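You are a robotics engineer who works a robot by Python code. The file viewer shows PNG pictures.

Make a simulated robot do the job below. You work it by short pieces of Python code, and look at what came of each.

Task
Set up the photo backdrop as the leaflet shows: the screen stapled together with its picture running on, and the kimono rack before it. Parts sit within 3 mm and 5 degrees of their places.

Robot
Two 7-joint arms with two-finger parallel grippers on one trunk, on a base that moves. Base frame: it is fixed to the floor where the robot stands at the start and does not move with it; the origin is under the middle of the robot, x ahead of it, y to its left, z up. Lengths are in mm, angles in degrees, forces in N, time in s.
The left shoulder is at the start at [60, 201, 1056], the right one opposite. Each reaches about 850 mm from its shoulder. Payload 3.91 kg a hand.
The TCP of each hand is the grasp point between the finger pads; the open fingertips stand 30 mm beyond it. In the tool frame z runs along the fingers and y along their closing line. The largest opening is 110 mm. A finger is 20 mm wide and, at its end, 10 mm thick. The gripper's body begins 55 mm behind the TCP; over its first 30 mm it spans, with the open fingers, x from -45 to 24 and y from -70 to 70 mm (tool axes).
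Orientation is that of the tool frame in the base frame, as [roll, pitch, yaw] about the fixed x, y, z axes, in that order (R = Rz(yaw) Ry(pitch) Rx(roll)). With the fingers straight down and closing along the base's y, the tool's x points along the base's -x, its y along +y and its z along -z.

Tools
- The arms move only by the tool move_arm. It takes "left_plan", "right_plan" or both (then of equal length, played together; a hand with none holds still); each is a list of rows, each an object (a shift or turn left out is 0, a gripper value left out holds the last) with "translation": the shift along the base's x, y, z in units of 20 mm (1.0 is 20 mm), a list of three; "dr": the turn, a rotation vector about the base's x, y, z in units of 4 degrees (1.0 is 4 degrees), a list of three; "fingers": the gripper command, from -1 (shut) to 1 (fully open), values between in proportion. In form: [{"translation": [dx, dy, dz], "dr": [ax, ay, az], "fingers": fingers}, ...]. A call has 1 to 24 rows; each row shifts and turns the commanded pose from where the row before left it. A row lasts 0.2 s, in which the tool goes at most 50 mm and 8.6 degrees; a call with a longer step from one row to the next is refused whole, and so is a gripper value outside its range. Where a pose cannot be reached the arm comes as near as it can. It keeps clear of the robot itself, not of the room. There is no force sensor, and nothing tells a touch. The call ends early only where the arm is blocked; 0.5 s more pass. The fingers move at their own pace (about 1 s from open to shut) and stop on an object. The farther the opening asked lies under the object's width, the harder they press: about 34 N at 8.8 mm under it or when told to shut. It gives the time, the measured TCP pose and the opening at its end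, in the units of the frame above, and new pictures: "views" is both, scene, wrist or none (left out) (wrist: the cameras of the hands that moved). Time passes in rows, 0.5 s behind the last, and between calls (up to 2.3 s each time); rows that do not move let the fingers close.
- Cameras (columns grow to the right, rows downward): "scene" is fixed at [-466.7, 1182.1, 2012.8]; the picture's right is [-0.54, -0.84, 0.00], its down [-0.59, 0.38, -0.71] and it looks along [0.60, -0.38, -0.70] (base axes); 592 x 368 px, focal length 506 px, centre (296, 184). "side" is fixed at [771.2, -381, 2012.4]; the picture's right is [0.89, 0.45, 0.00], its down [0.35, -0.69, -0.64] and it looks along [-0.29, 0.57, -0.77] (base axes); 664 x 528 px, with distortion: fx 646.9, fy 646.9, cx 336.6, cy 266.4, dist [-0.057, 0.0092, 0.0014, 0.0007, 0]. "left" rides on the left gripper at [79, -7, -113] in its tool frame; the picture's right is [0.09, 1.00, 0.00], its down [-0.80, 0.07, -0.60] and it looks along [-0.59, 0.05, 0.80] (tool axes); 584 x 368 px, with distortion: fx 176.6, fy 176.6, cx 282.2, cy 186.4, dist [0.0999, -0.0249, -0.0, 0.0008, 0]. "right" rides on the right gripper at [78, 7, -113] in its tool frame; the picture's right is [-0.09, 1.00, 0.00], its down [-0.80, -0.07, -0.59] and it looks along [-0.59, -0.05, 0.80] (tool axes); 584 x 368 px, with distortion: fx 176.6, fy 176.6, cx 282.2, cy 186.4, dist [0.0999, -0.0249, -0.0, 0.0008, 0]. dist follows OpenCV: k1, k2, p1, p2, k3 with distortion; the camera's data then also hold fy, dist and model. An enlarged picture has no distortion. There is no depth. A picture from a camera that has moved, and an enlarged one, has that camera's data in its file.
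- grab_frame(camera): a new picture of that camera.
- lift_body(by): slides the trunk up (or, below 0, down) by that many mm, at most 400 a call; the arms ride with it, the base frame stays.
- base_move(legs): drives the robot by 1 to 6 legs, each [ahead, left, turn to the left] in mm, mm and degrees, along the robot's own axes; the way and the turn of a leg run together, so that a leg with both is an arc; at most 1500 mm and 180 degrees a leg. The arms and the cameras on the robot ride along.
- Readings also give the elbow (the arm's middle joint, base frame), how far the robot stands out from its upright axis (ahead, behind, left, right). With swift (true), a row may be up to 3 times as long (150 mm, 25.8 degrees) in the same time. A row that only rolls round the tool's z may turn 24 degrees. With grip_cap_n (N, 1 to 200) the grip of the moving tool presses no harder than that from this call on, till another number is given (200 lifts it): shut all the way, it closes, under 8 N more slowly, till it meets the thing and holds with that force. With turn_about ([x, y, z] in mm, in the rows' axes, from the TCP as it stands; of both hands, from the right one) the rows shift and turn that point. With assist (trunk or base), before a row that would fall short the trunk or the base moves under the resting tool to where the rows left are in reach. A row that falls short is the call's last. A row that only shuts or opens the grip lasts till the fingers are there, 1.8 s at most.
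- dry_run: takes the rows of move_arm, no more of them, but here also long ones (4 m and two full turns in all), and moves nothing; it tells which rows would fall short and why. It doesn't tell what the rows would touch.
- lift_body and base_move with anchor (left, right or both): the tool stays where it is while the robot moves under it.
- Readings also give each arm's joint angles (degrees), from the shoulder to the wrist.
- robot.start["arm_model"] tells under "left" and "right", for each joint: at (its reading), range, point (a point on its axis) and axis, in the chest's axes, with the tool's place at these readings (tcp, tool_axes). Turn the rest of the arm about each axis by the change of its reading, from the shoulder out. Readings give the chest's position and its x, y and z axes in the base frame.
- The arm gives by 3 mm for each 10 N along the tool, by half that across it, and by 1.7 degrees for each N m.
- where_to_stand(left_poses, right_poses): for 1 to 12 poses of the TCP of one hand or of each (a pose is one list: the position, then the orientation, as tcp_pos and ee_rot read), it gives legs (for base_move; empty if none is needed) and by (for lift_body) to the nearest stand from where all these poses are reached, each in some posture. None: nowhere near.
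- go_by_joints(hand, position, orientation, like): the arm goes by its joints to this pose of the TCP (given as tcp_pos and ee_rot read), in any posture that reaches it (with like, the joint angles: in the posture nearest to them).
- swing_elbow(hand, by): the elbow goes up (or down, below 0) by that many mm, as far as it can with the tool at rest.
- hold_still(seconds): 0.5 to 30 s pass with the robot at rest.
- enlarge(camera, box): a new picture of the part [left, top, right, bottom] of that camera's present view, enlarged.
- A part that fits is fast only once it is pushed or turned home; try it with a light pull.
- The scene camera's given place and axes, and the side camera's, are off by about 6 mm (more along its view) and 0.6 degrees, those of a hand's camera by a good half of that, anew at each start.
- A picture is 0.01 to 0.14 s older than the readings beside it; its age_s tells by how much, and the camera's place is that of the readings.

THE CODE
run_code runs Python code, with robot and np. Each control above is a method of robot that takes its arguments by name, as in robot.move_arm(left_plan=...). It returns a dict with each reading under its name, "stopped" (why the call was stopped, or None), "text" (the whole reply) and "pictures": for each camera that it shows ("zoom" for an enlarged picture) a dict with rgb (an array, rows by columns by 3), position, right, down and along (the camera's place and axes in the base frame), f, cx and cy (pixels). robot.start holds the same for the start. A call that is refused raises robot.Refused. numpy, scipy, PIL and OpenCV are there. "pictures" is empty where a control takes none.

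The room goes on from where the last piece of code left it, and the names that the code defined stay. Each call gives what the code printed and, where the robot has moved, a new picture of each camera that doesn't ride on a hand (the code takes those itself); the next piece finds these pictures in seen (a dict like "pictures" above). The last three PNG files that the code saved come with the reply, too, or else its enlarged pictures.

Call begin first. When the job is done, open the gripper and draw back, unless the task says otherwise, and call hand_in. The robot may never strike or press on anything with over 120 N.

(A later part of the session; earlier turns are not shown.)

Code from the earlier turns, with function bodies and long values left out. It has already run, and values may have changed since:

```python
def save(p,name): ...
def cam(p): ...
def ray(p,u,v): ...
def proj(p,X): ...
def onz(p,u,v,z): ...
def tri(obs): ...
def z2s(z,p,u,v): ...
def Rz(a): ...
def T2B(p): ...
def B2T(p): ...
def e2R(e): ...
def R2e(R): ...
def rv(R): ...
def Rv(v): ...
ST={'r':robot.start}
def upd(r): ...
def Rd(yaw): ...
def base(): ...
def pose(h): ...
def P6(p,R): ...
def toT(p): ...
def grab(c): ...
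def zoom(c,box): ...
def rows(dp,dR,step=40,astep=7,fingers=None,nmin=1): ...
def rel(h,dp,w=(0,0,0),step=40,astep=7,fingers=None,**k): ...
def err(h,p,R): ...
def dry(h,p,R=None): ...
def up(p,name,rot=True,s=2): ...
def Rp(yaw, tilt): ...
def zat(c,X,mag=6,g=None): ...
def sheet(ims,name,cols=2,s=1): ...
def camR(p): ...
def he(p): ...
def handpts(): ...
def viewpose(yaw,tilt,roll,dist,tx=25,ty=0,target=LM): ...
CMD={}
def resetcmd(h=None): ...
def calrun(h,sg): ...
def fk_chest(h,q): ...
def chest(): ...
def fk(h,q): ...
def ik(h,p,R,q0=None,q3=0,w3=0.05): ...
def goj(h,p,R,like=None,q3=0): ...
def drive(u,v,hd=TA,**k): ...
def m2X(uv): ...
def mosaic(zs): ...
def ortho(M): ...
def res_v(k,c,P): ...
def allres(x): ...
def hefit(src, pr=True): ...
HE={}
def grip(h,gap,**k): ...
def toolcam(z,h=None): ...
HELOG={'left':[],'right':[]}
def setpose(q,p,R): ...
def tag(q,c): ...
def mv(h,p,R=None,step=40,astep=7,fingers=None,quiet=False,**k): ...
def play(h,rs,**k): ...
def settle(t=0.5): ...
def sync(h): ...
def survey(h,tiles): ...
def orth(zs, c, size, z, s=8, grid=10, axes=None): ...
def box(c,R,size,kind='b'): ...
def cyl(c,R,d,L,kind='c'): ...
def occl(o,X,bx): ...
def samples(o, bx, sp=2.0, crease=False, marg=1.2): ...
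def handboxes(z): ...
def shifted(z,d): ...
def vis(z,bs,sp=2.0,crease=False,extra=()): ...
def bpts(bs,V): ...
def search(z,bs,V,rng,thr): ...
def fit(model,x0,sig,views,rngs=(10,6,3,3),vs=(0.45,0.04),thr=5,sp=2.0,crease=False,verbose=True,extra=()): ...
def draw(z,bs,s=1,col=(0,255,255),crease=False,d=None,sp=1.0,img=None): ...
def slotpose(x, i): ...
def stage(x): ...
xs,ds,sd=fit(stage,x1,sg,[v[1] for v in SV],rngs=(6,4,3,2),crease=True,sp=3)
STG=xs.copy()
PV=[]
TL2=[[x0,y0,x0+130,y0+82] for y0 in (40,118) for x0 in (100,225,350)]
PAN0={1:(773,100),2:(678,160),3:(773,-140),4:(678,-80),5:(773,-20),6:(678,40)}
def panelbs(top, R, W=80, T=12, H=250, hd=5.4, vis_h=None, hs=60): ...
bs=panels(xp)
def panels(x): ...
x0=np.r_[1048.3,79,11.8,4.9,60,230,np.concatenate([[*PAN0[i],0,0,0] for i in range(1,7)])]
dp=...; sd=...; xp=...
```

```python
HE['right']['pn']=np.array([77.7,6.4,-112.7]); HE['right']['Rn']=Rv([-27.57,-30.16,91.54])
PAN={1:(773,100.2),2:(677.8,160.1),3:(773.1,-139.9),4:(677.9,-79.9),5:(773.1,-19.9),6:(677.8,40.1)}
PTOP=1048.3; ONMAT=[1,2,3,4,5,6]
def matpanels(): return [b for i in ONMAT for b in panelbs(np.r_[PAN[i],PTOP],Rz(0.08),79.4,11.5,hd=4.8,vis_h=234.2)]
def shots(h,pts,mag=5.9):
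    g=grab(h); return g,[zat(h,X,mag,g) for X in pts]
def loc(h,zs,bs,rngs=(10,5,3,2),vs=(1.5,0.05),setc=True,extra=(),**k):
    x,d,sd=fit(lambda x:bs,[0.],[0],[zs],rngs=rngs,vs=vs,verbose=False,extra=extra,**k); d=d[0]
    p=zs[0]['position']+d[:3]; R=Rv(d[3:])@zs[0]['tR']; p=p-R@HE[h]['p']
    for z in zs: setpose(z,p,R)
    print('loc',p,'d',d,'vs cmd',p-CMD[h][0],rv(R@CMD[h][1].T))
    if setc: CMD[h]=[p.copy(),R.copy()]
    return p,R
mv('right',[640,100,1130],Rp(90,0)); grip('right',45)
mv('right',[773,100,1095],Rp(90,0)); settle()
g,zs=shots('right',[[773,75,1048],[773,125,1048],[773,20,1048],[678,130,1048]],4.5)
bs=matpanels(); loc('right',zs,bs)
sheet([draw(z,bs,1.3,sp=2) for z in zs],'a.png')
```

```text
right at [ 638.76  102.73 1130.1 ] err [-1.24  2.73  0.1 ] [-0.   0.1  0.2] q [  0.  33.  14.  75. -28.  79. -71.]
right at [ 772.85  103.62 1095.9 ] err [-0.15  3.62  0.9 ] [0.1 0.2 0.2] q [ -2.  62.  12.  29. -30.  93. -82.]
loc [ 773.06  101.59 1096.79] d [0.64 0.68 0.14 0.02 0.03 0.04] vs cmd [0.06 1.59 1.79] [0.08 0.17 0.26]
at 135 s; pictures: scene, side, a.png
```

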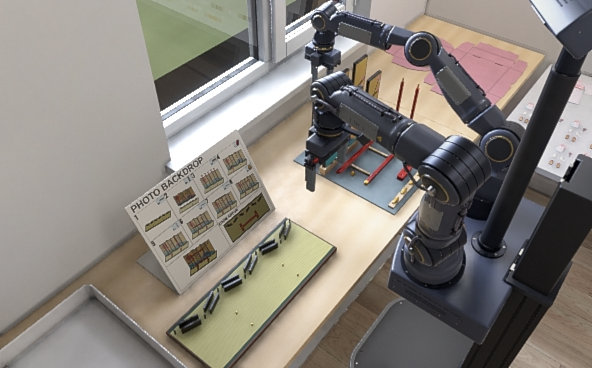

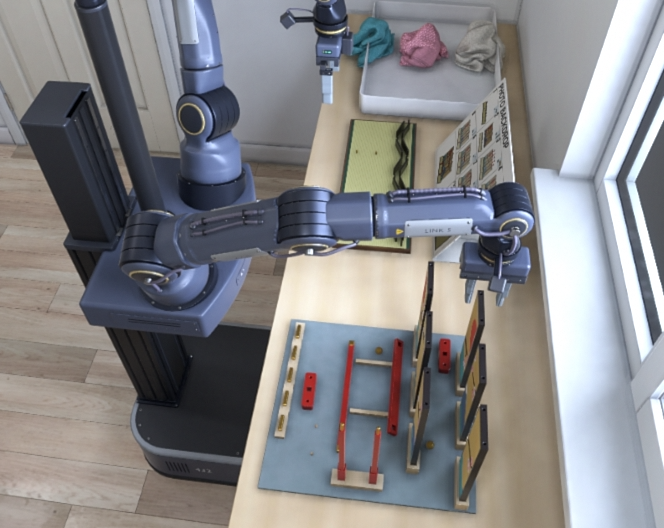

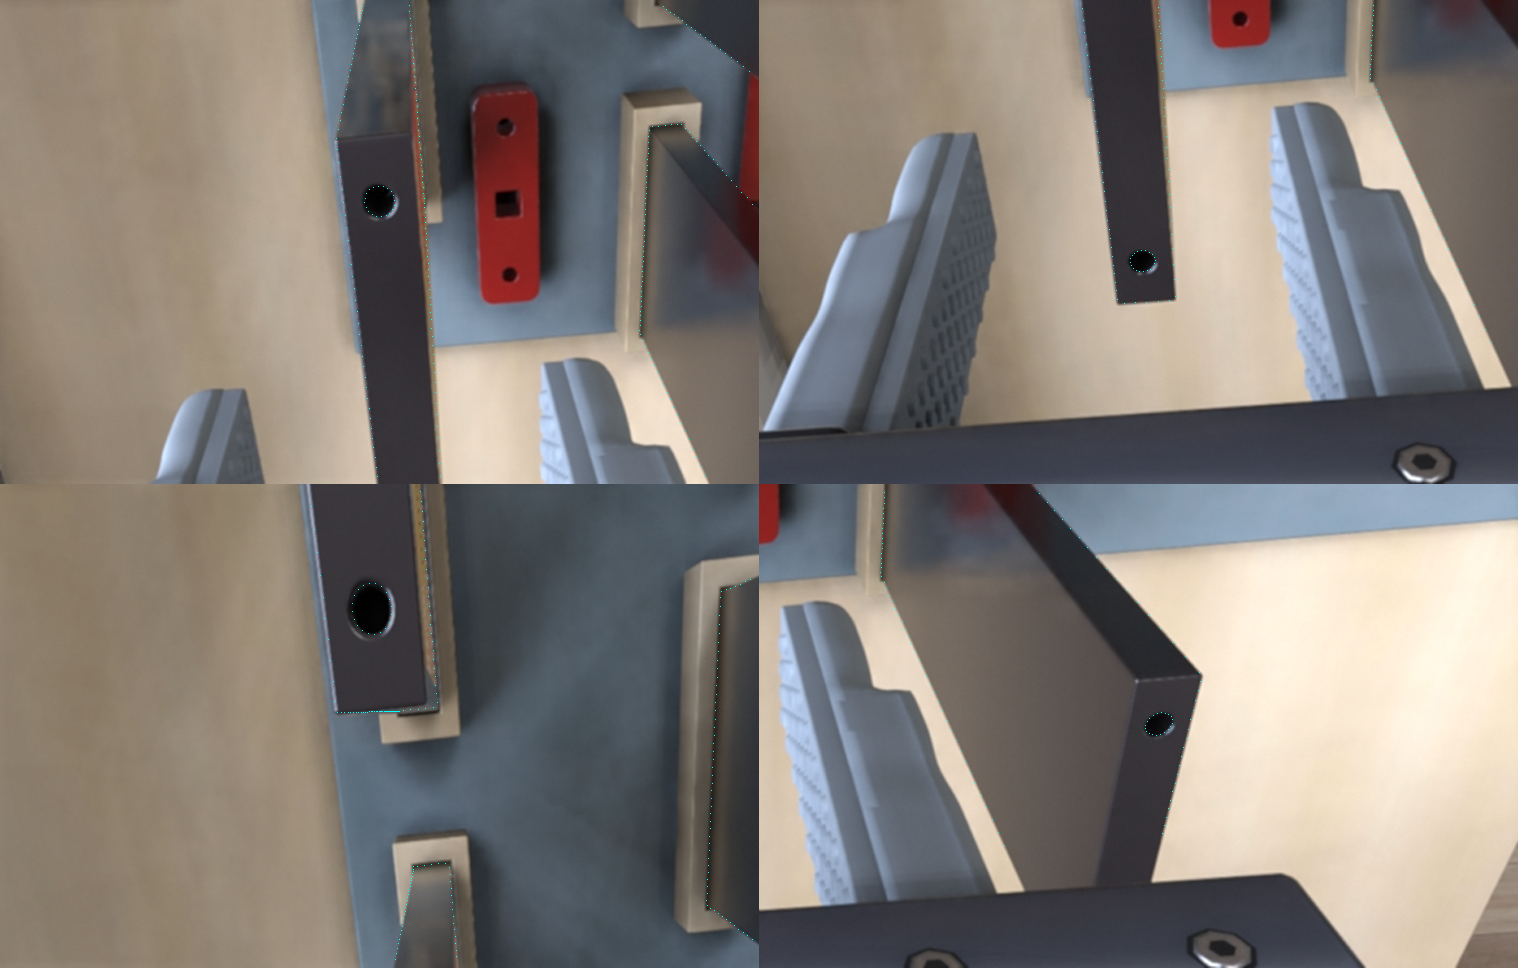

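```python
mv('right',[*PAN[1],1040],Rp(90.08,0),step=20); settle()
g,zs=shots('right',[[773,75,1048],[773,20,1048],[678,130,1048]],4.5)
loc('right',zs,matpanels())
mv('right',[*PAN[1],1040],Rp(90.08,0)); settle()
g,zs=shots('right',[[773,75,1048],[773,20,1048],[678,130,1048]],4.5)
loc('right',zs,matpanels())
print(grip('right',0)); settle(); print(ST['r']['right_finger_gap'])
g,z2=shots('right',[[773,75,1048],[773,20,1048],[678,130,1048]],4.5)
loc('right',z2,matpanels(),setc=False)
sheet([draw(z,matpanels(),1.3,sp=2) for z in zs[:2]+z2[:2]],'a.png')
```

```text
right at [ 773.39  100.12 1039.9 ] err [ 0.39 -0.08 -0.1 ] [ 0.    0.1  -0.48] q [  0.  63.  12.  37. -30.  84. -80.]
loc [ 773.3   100.55 1041.  ] d [-0.1   0.46  0.82  0.01  0.04  0.02] vs cmd [0.3  0.35 1.  ] [-0.01  0.11 -0.37]
right at [ 772.68   99.95 1037.8 ] err [-0.32 -0.25 -2.2 ] [-0.3  -0.2   0.22] q [  0.  62.  11.  38. -31.  83. -80.]
loc [ 772.15  100.49 1039.55] d [-0.26  0.75  1.28 -0.04  0.06 -0.03] vs cmd [-0.85  0.29 -0.45] [-0.36 -0.18  0.21]
11.7
11.7
loc [ 772.41   99.73 1040.87] d [ 0.08  0.42  2.54 -0.01  0.07  0.01] vs cmd [ 0.26 -0.77  1.32] [ 0.09 -0.06  0.02]
at 139 s; pictures: scene, side, a.png
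```

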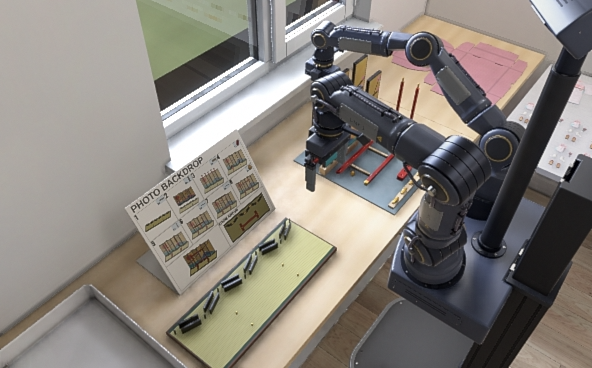

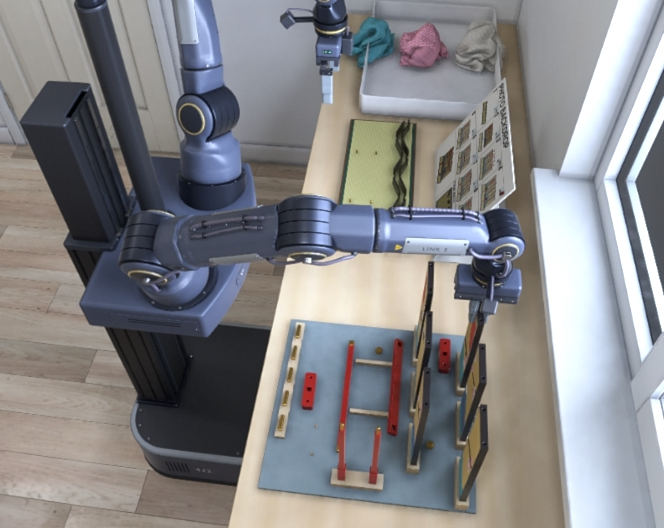

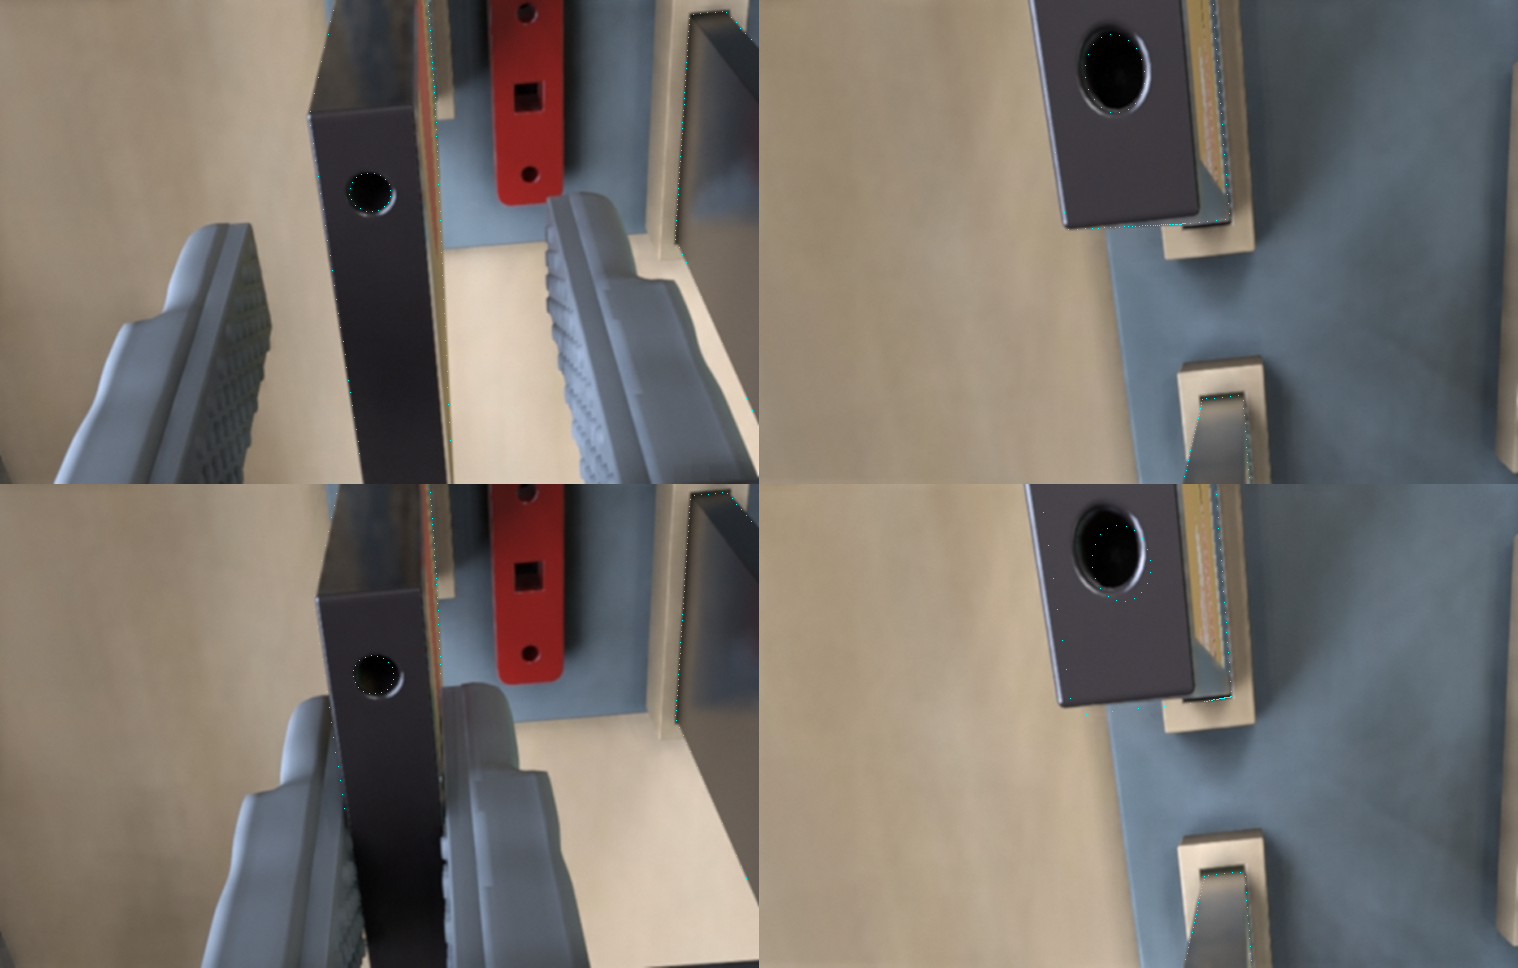

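```python
ONMAT.remove(1)
rel('right',[0,0,36],step=9); rel('right',[0,0,24],step=15)
mv('right',[765,200,1100],Rp(90,0),step=25); settle()
a=zat('side',[765,200,900],3); b=zat('scene',[765,200,900],3)
g,zs=shots('right',[[765,160,840],[765,170,1108]],5.9)
sheet([a,b]+zs,'a.png')
```

```text
right at [ 764.1   200.34 1098.7 ] err [-0.9   0.34 -1.3 ] [0.2 0.1 0.2] q [-11.  65.  11.  29. -29.  93. -73.]
at 143 s; pictures: scene, side, a.png
```

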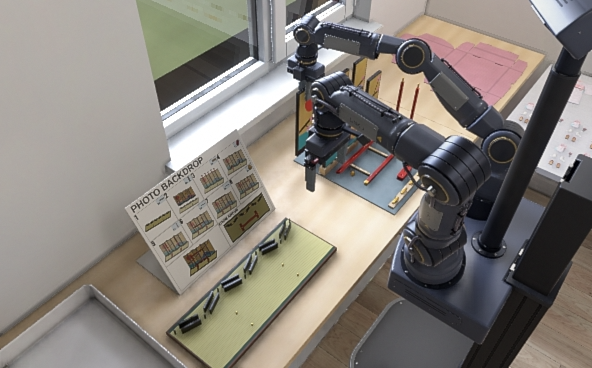

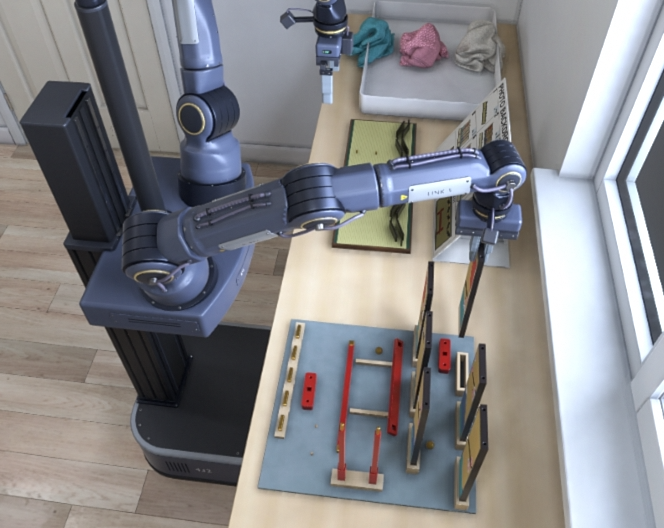

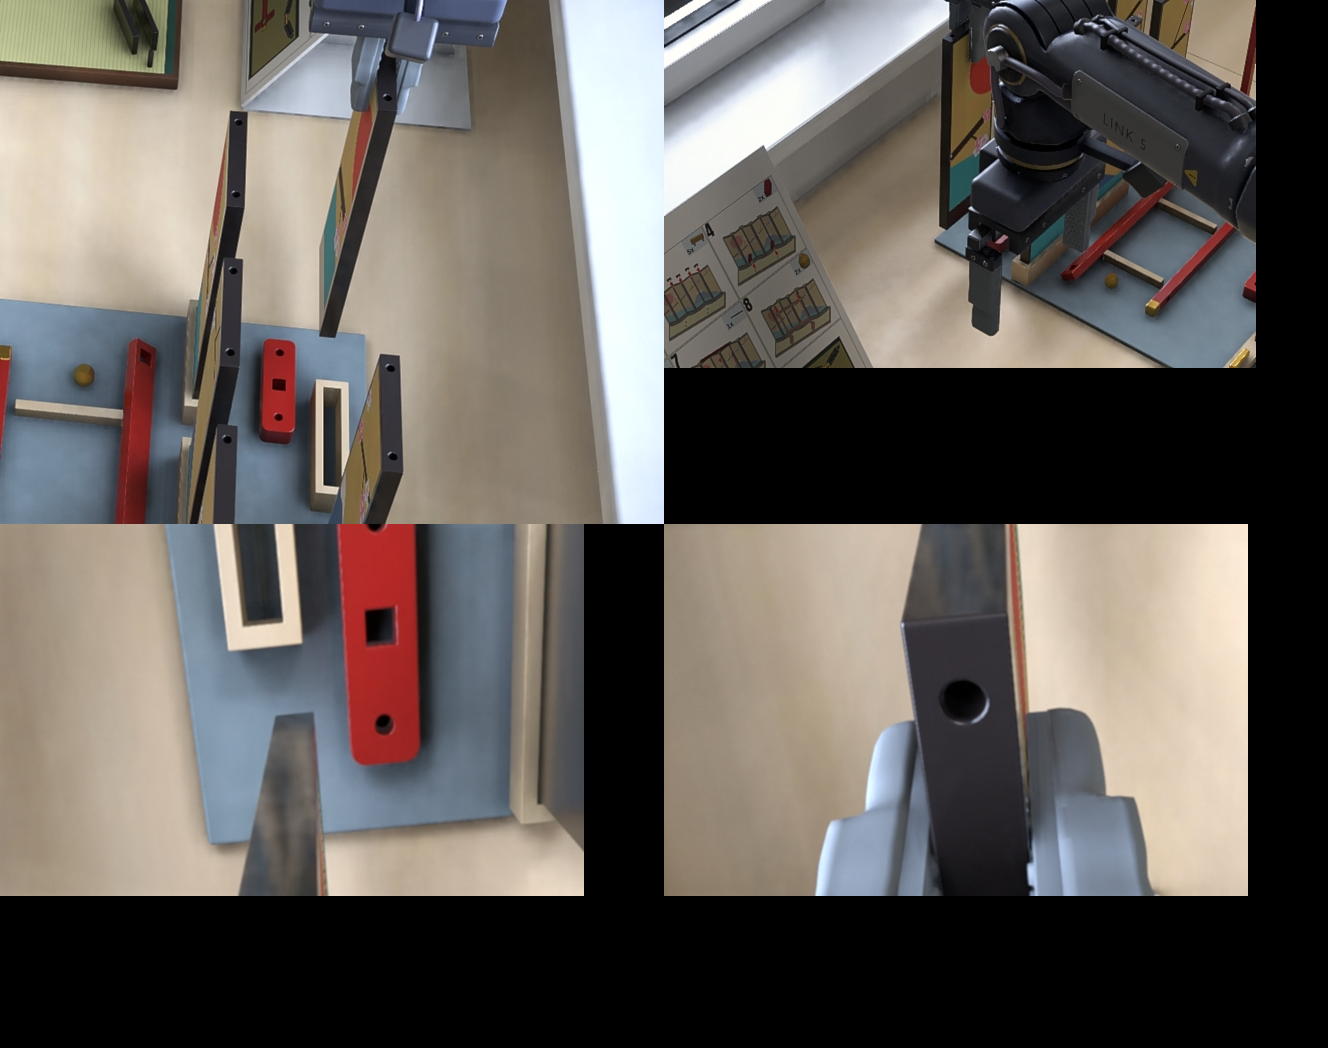

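```python
mv('right',[750,275,1105],step=30); mv('right',[520,285,1115],step=35); settle()
PH=260.0
def inpanel(x): # in tool frame
    R=Rp(90,0).T@Rv(x[3:6]); return panelbs(np.array(x[:3]),R,x[7],x[8],H=x[6],hd=4.8)
def intool(z):
    q=dict(z); return setpose(q,np.zeros(3),np.eye(3))
def hshots(h,pts,mag=5.9):
    g=grab(h); t=intool(g); return g,[zat(h,X,mag,t) for X in pts]
def fit_inpanel(x0=None,show='a.png',rngs=(12,6,3,2),sH=0):
    g,zs=hshots('right',[[39,0,230],[30,0,-8]]); ts=[intool(z) for z in zs]
    if x0 is None: x0=[0,0,-8.3,0,0,0,PH,79.6,11.7]
    x,d,sd=fit(inpanel,x0,[1,0.5,1.5,0.5,0.4,0.3,sH,0,0.2],[ts],rngs=rngs,vs=None,sp=2)
    if show: sheet([draw(t,inpanel(x),1.3,sp=2) for t in ts],show)
    return x
XI=fit_inpanel()
drive(100,960); sync('right'); sync('left')
print(slotpose(STG,0))
for yaw,tilt,p in((-40,20,[500,1010,880]),(-20,20,[490,960,880]),(0,20,[480,930,880]),(0,0,[500,960,860])):
    print(ik('left',np.array(p,float),Rp(yaw,tilt)))
```

```text
right at [ 748.94  274.18 1103.8 ] err [-1.06 -0.82 -1.2 ] [ 0.2 -0.  -0.3] q [-18.  68.  11.  26. -29.  94. -66.]
right at [ 519.86  283.92 1113.1 ] err [-0.14 -1.08 -1.9 ] [ 0.2  0.1 -0.3] q [-21.  31.  18.  95. -26.  70. -40.]
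fit [ -0.02   0.08  -8.92   0.16   0.05  -0.03 260.    79.6   11.71] 
 sd [0.45 0.13 1.02 0.09 0.03 0.13 0.   0.   0.14] n 135 med 0.21 inl 0.90
base (array([ 97.13, 969.45]), 20.3)
(array([602.11, 900.44,   0.  ]), np.float64(-19.2525689393155))
(array([-17.07,  50.61,  -0.  , 122.3 ,  62.72, -12.16, -89.03]), 1.6690626421797896e-13)
(array([ -30.36,   55.53,   -0.  ,  119.38, -104.2 ,   20.88,  110.31]), 9.279342556269532e-12)
(array([-39.42,  59.35,  -0.  , 114.59, -85.86,  27.86, 120.18]), 5.309320713378867e-13)
(array([-27.18,  60.84,   0.  , 102.91, -36.43,  30.9 ,  60.98]), 3.97491255212079e-13)
at 151 s; pictures: scene, side, a.png
```

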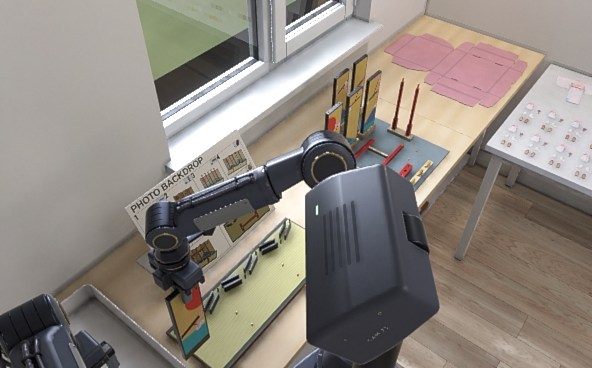

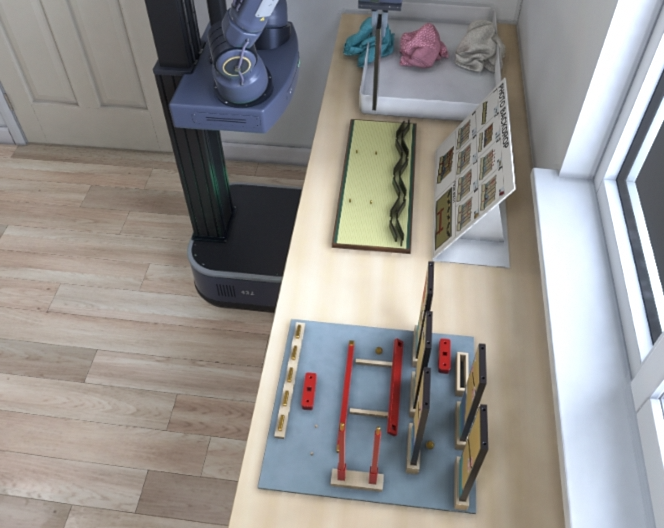

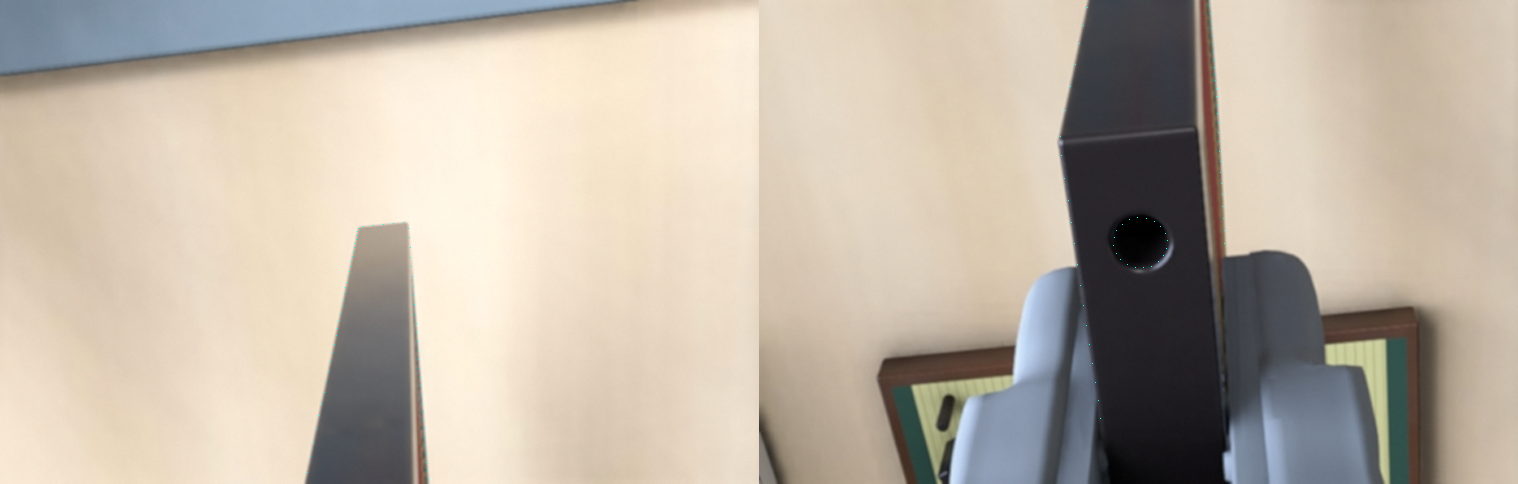

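```python
print(pose('right'),pose('left')[0])
mv('right',[540,890,1125],Rp(90,0),step=25)
a=zoom('side',[340,60,500,140]); b=zoom('scene',[40,260,200,368])
g=grab('left'); sheet([a,b],'a.png'); up(g,'b.png')
```

```text
(array([ 512.84,  949.99, 1113.7 ]), array([[-0.01, -1.  ,  0.  ],
       [-1.  ,  0.01,  0.01],
       [-0.01, -0.  , -1.  ]])) [ 431.21 1218.08 1220.3 ]
right at [ 540.58  888.49 1123.9 ] err [ 0.58 -1.51 -1.1 ] [-0.2 -0.2  0.1] q [-14.  27.  16.  94. -26.  72. -50.]
at 152 s; pictures: scene, side, a.png, b.png
```

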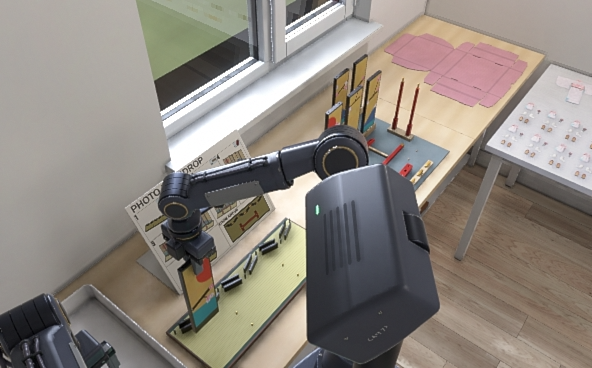

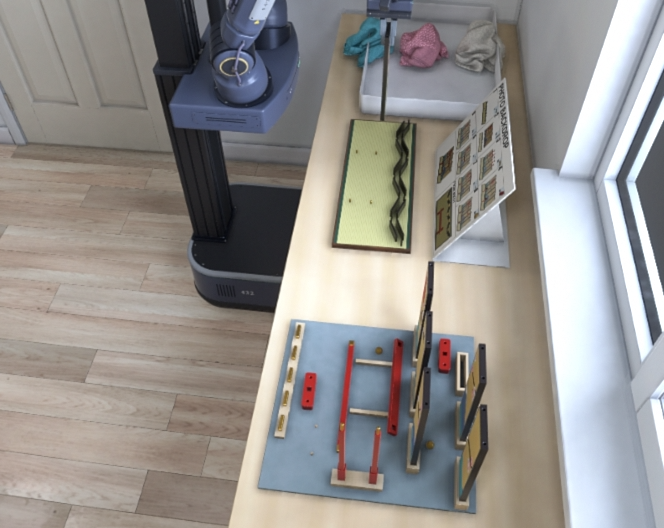

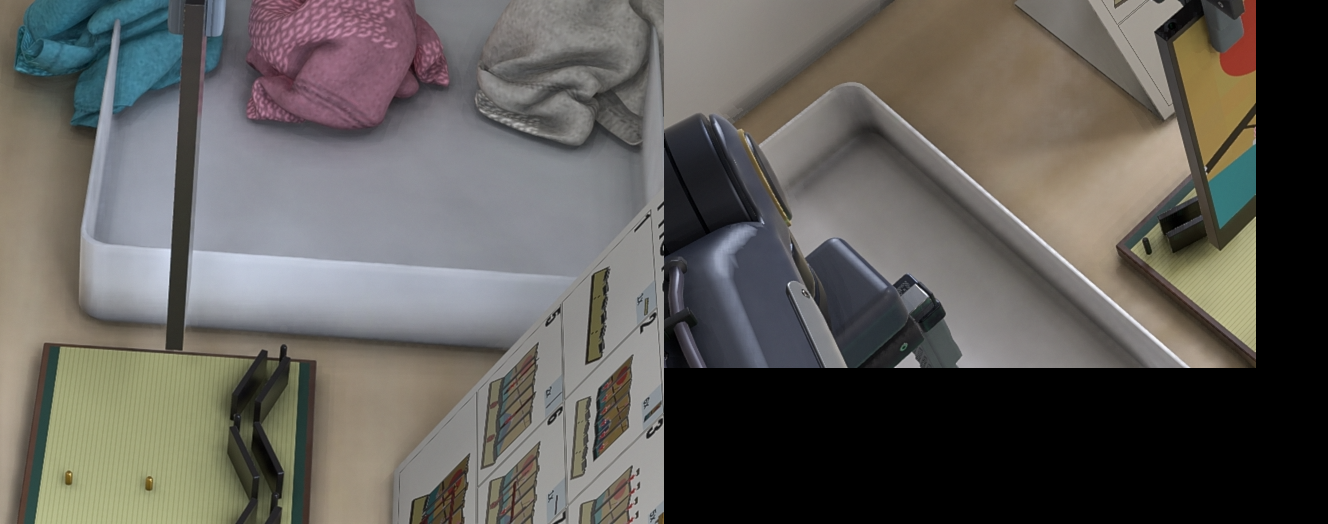

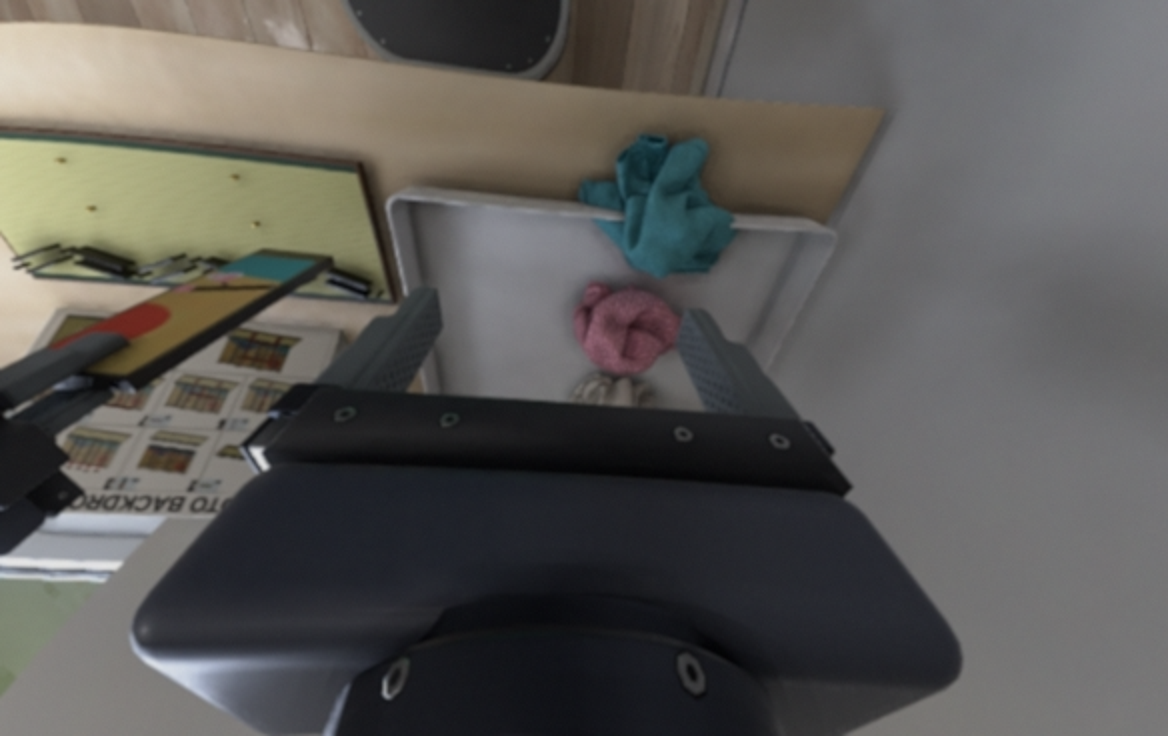

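```python
print('tray',tri([(a,88,232),(g,200,97)])[0])
XI=fit_inpanel(XI,show=None)
def inworld(bs,p,R): return [(p+R@b[0],R@b[1],b[2],b[3]) for b in bs]
mv('left',[430,1120,1060],Rp(-45,10)); settle()
gr=grab('right'); pr,Rr=gr['tp'],gr['tR']
gl,zl=shots('left',[pr+Rr@[0,0,245],pr+Rr@[0,0,120],pr+Rr@[0,0,10]],4)
def m(x):
    y=XI.copy(); y[6]=x[0]; y[7]=x[1]; return inworld(inpanel(y),pr,Rr)
x,d,sd=fit(m,[260,79.6],[10,1],[zl],rngs=(14,8,4,2),vs=(0.7,0.05),extra=handboxes(gr)); print(d)
sheet([draw(z,m(x),1.3,d=d[0],sp=2) for z in zl]+[gl],'a.png')
```

```text
tray [ 469.13 1019.11  848.66]
fit [  0.14   0.08  -8.97   0.18   0.06   0.03 260.    79.6   11.71] 
 sd [0.44 0.13 1.05 0.09 0.03 0.14 0.   0.   0.14] n 134 med 0.20 inl 0.93
left at [ 431.64 1118.1  1059.2 ] err [ 1.64 -1.9  -0.8 ] [ 0.21 -0.07 -0.27] q [-23.   6.  -7. 129. -20.  43. -16.]
fit [259.75  79.55] 
 sd [1.29 0.96] n 21 med 0.18 inl 0.95
[[ 0.06  0.05 -0.    0.   -0.    0.  ]]
at 154 s; pictures: scene, side, a.png
```

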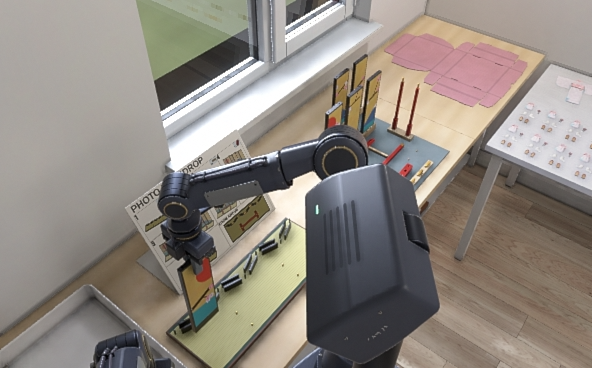

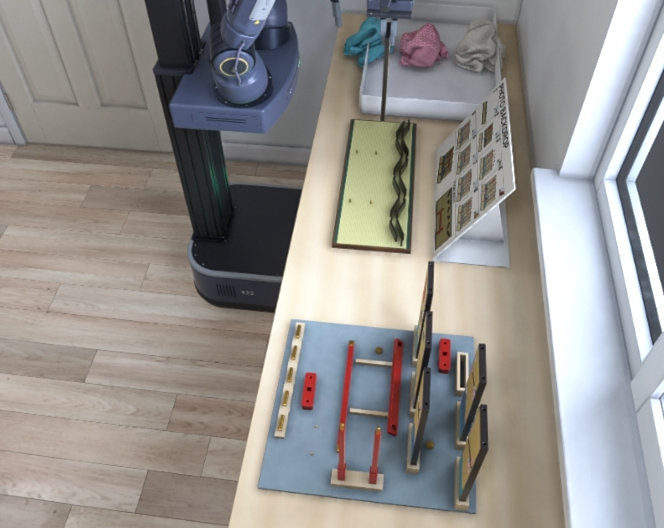

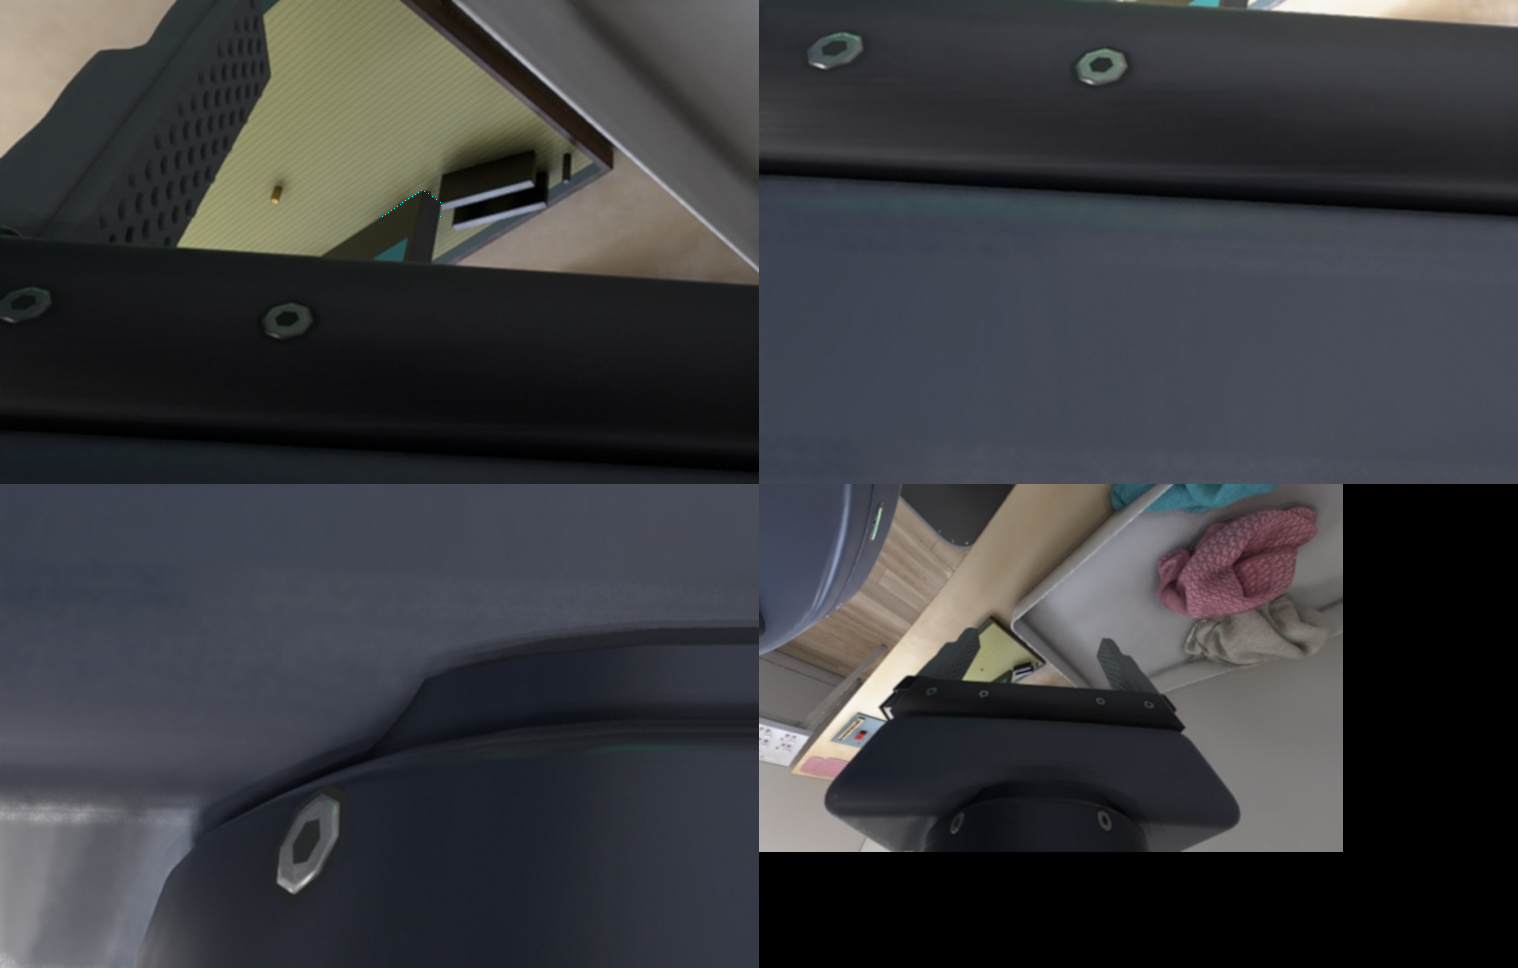

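```python
PLACED={}
def stagebs():
    bs=stage(STG)
    for i,(top,R) in PLACED.items(): bs+=[(b[0],b[1],b[2],'o') for b in panelbs(top,R,79.6,11.7,260)[:1]]
    return bs
def tcp_for(top,Ro,XI):
    Ri=Rp(90,0).T@Rv(XI[3:6]); R=Ro@Ri.T; return top-R@XI[:3],R
def panel_state(i,p,R):
    c,a=slotpose(STG,i); b=inworld(inpanel(XI),p,R)[0]; bot=b[0]-b[1][:,2]*130
    e=Rz(a).T@(bot-c); w=rv(Rz(a).T@b[1]); return e,w
def look_slot(i,show=None):
    settle(); c,a=slotpose(STG,i); R=Rz(a)
    g,zs=shots('right',[c+R@[0,-30,820],c+R@[0,-115,815],c+R@[-70,-40,800]] if i<5 else [c+R@[0,-30,820],c+R@[-60,40,800],c+R@[0,60,815]],5.9)
    ex_=[(b[0],b[1],b[2]+1.0,'o') for b in inworld(inpanel(XI),g['tp'],g['tR'])[:1]]
    p,Rr=loc('right',zs,stagebs(),rngs=(8,4,2),vs=(0.8,0.04),crease=True,extra=ex_,setc=False)
    e,w=panel_state(i,p,Rr); print('  bottom in slot frame',e,'rot',w)
    if show: sheet([draw(z,stagebs()+inworld(inpanel(XI),p,Rr),1.3,crease=True,sp=2) for z in zs[:2]],show)
    return p,Rr,e,w
c,a=slotpose(STG,0)
p,R=tcp_for(c+[0,0,835+260],Rz(a),XI); mv('right',p+[0,0,20],R,step=25); mv('right',p,R,step=10)
p1,R1,e,w=look_slot(0); CMD['right']=[p1,R1]
p,R=tcp_for(c+[0,0,824.5+260],Rz(a),XI); mv('right',p,R,step=10)
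p1,R1,e,w=look_slot(0,'a.png')
gl,zl=shots('left',[c+[0,0,820]],5.9); sheet([draw(zl[0],stagebs()+inworld(inpanel(XI),p1,R1),2,crease=True,sp=2)],'b.png',1)
```

```text
right at [ 603.63  900.02 1105.4 ] err [ 1.4  -0.49 -0.63] [-0.09 -0.22 -0.12] q [-16.  38.  11.  81. -26.  73. -35.]
right at [ 603.27  901.96 1085.9 ] err [ 1.04  1.45 -0.13] [-0.13 -0.31 -0.12] q [-15.  39.  11.  83. -27.  70. -34.]
loc [ 602.86  900.65 1087.12] d [-0.56 -0.26  0.25 -0.01  0.01  0.02] vs cmd [0.62 0.14 1.09] [-0.03 -0.24 -0.11]
  bottom in slot frame [  1.55   0.57 836.09] rot [ 0.05 -0.23 -0.11]
right at [ 600.71  900.77 1073.6 ] err [-1.52  0.26 -1.93] [ 0.39  0.25 -0.02] q [-15.  40.  10.  84. -27.  68. -35.]
loc [ 602.03  900.86 1075.07] d [ 0.47  0.85  0.59  0.01 -0.01  0.  ] vs cmd [-0.21  0.34 -0.46] [ 0.25  0.18 -0.02]
  bottom in slot frame [ -1.39   1.02 824.04] rot [ 0.17  0.25 -0.02]
at 158 s; pictures: scene, side, a.png, b.png
```

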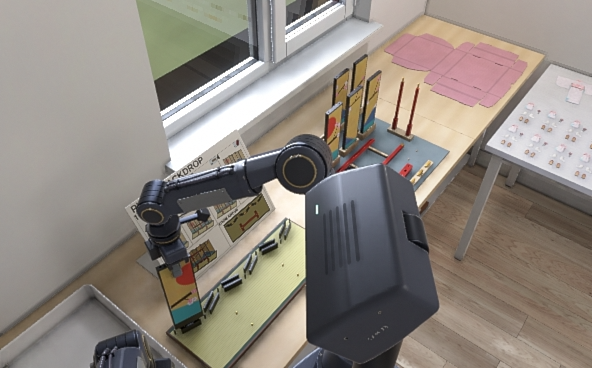

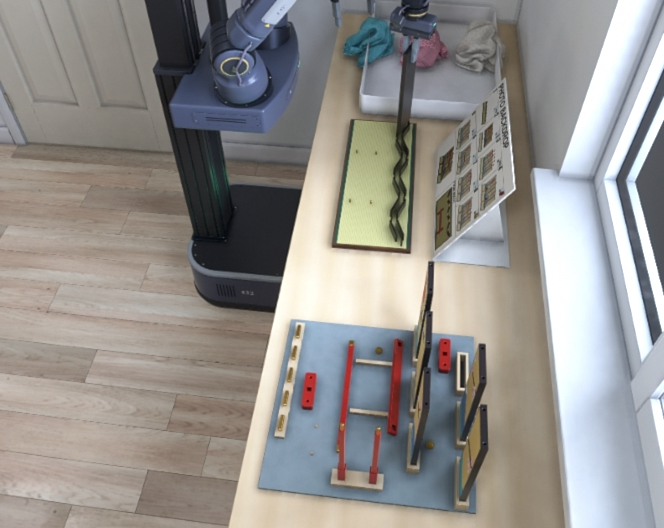

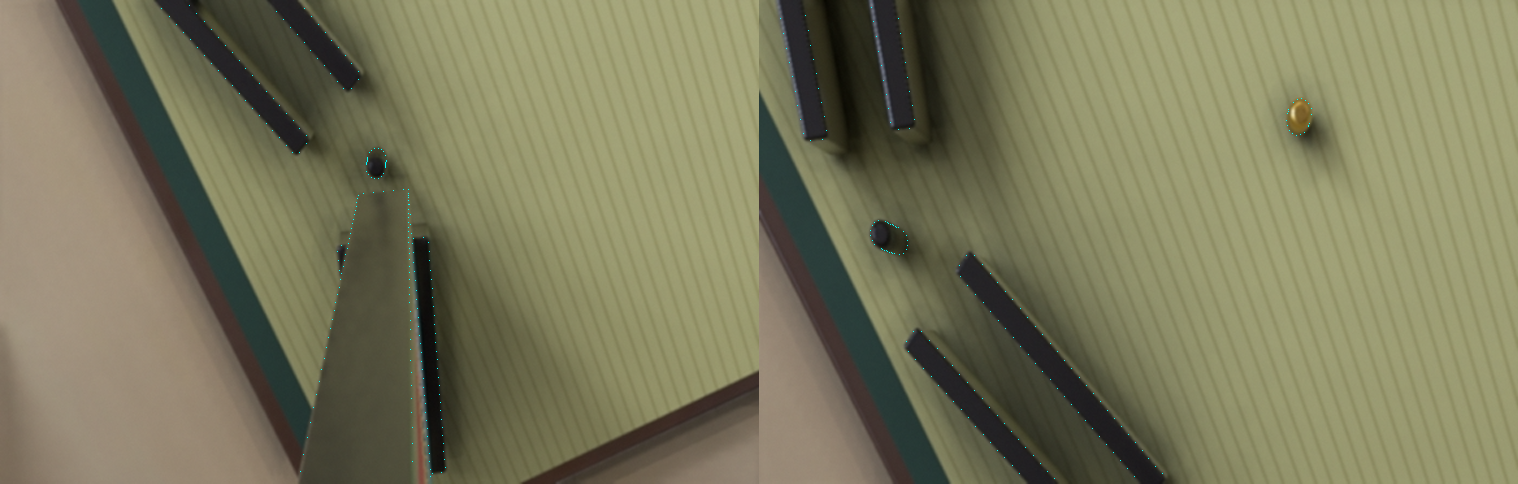

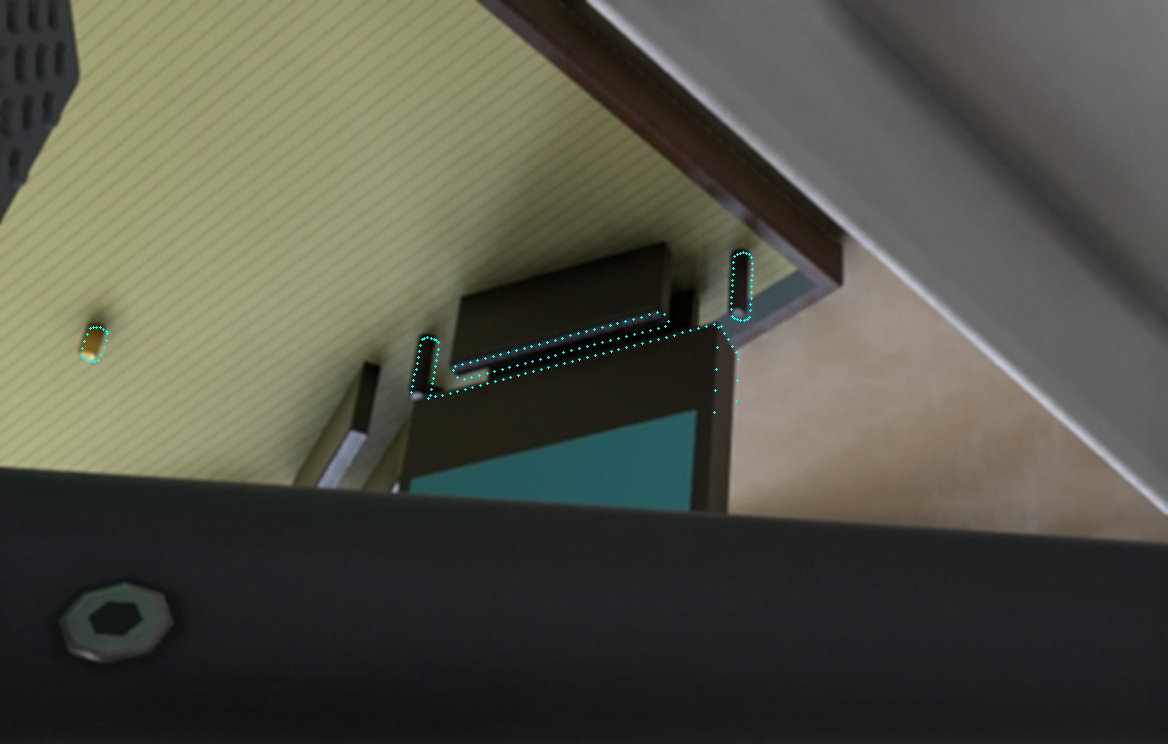

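```python
import io,contextlib
def quiet(f,*a,**k):
    with contextlib.redirect_stdout(io.StringIO()): return f(*a,**k)
Ra=Rz(a)
print(e,w)
for d in ([0,0,0],[0.7,-0.5,0],[0.7,-0.5,0],[0,0,0],[-0.4,0,0],[0.4,0,0],[0,0,3],[0,0,-3]):
    rel('right',Ra@np.array(d,float)); e0=e
    p1,R1,e,w=quiet(look_slot,0); print(d,'moved',e-e0,'now',e,w,ST['r']['right_joint angles'])
```

```text
[ -1.39   1.02 824.04] [ 0.17  0.25 -0.02]
[0, 0, 0] moved [0.02 0.03 0.09] now [ -1.37   1.04 824.13] [ 0.18  0.25 -0.03] [-14.8, 39.5, 10.5, 83.7, -27.0, 68.2, -34.6]
[0.7, -0.5, 0] moved [ 0.38 -0.18  0.01] now [ -0.99   0.87 824.14] [ 0.18  0.25 -0.03] [-14.8, 39.5, 10.5, 83.6, -27.0, 68.2, -34.6]
[0.7, -0.5, 0] moved [ 0.8  -0.36 -0.11] now [ -0.19   0.51 824.03] [ 0.2   0.28 -0.02] [-14.7, 39.5, 10.5, 83.5, -27.0, 68.3, -34.8]
[0, 0, 0] moved [-0.08  0.06 -0.01] now [ -0.27   0.57 824.02] [ 0.2   0.28 -0.02] [-14.7, 39.5, 10.5, 83.5, -27.0, 68.3, -34.8]
[-0.4, 0, 0] moved [ 0.02 -0.    0.03] now [ -0.24   0.57 824.05] [ 0.2   0.28 -0.02] [-14.7, 39.5, 10.5, 83.5, -27.0, 68.3, -34.8]
[0.4, 0, 0] moved [ 0.01  0.   -0.  ] now [ -0.23   0.57 824.05] [ 0.2   0.28 -0.02] [-14.7, 39.5, 10.5, 83.5, -27.0, 68.3, -34.8]
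[0, 0, 3] moved [ 0.37 -0.13  2.25] now [  0.14   0.43 826.3 ] [ 0.19  0.2  -0.01] [-14.7, 39.4, 10.5, 83.3, -26.9, 68.6, -34.9]
[0, 0, -3] moved [ 0.19 -0.02 -2.25] now [  0.33   0.41 824.05] [ 0.21  0.25 -0.02] [-14.7, 39.6, 10.5, 83.5, -27.0, 68.3, -34.8]
at 165 s; pictures: scene, side, 507_zoom.png, 508_zoom.png, 509_zoom.png
```

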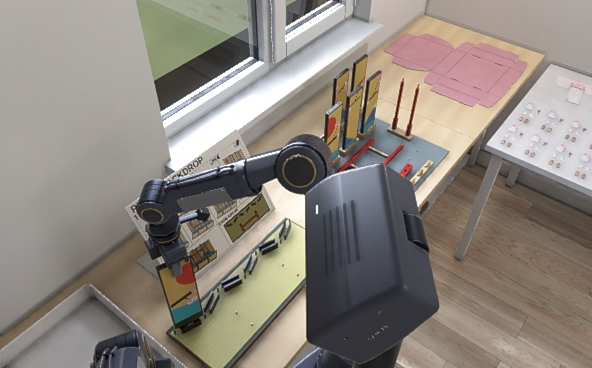

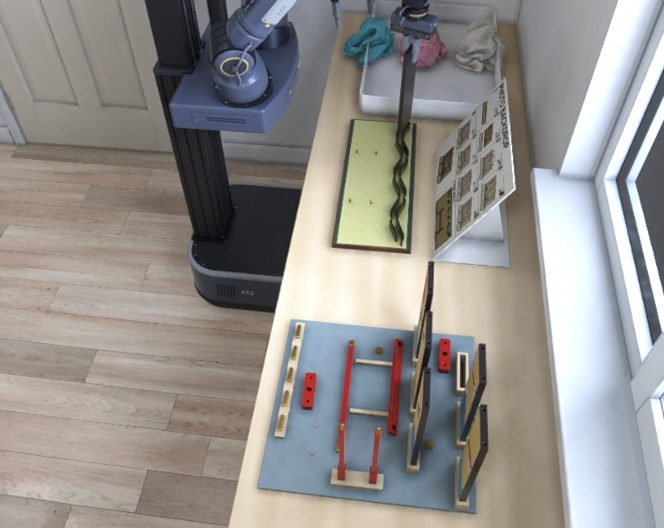

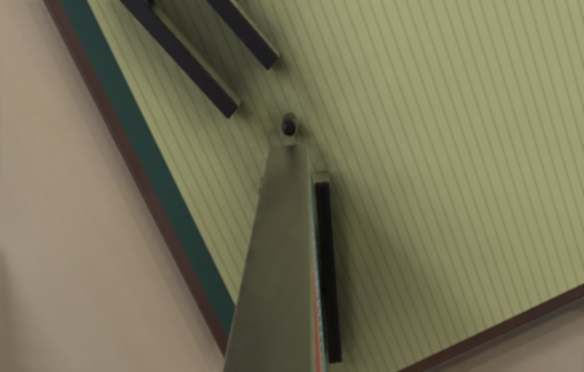

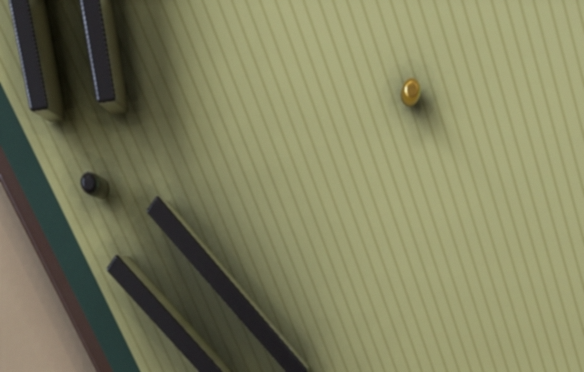

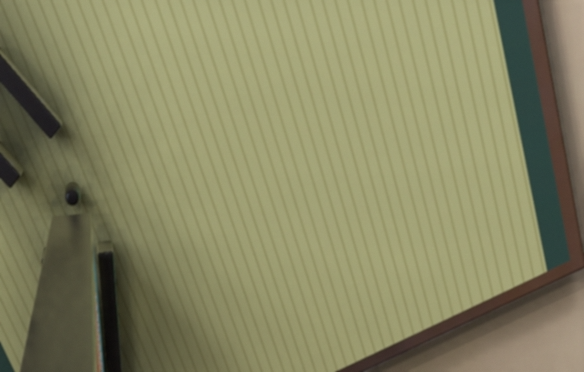

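```python
def step_panel(i,e,zt,gain=0.9,w=None):
    c,a=slotpose(STG,i); d=np.array([-gain*e[0],-gain*e[1],zt-e[2]]); d[:2]=np.clip(d[:2],-2.5,2.5)
    rel('right',Rz(a)@d,step=4)
    p1,R1,e,w=quiet(look_slot,i); print('zt',zt,'e',e,'w',w); return p1,R1,e,w
def align_panel(i,e):
    for k in range(10):
        zt=max(820.6,e[2]-1.6)
        p1,R1,e,w=step_panel(i,e,zt)
        if e[2]<821.6 and abs(e[0])<0.22 and abs(e[1])<0.5: return p1,R1,e,w
    raise RuntimeError('not aligned')
p1,R1,e,w=align_panel(0,e)
p1,R1,e,w=step_panel(0,e,817.0,gain=0.5)
p1,R1,e,w=look_slot(0,'a.png')
gl,zl=shots('left',[c+[0,0,820]],5.9); up(zl[0],'b.png')
```

```text
zt 822.4463250421842 e [  0.18   0.55 822.17] w [ 0.23  0.28 -0.01]
zt 820.6 e [ -0.44  -0.22 821.  ] w [ 0.22  0.26 -0.04]
zt 820.6 e [ -0.05  -0.41 819.72] w [ 0.16  0.3  -0.04]
zt 817.0 e [ -0.26  -0.22 817.42] w [ 0.2   0.23 -0.03]
loc [ 602.58  899.28 1068.46] d [-0.38  1.07  1.    0.01  0.    0.03] vs cmd [-0.46  0.61 -0.78] [ 0.26  0.15 -0.03]
  bottom in slot frame [ -0.25  -0.17 817.44] rot [ 0.2   0.23 -0.03]
at 170 s; pictures: scene, side, a.png, b.png
```

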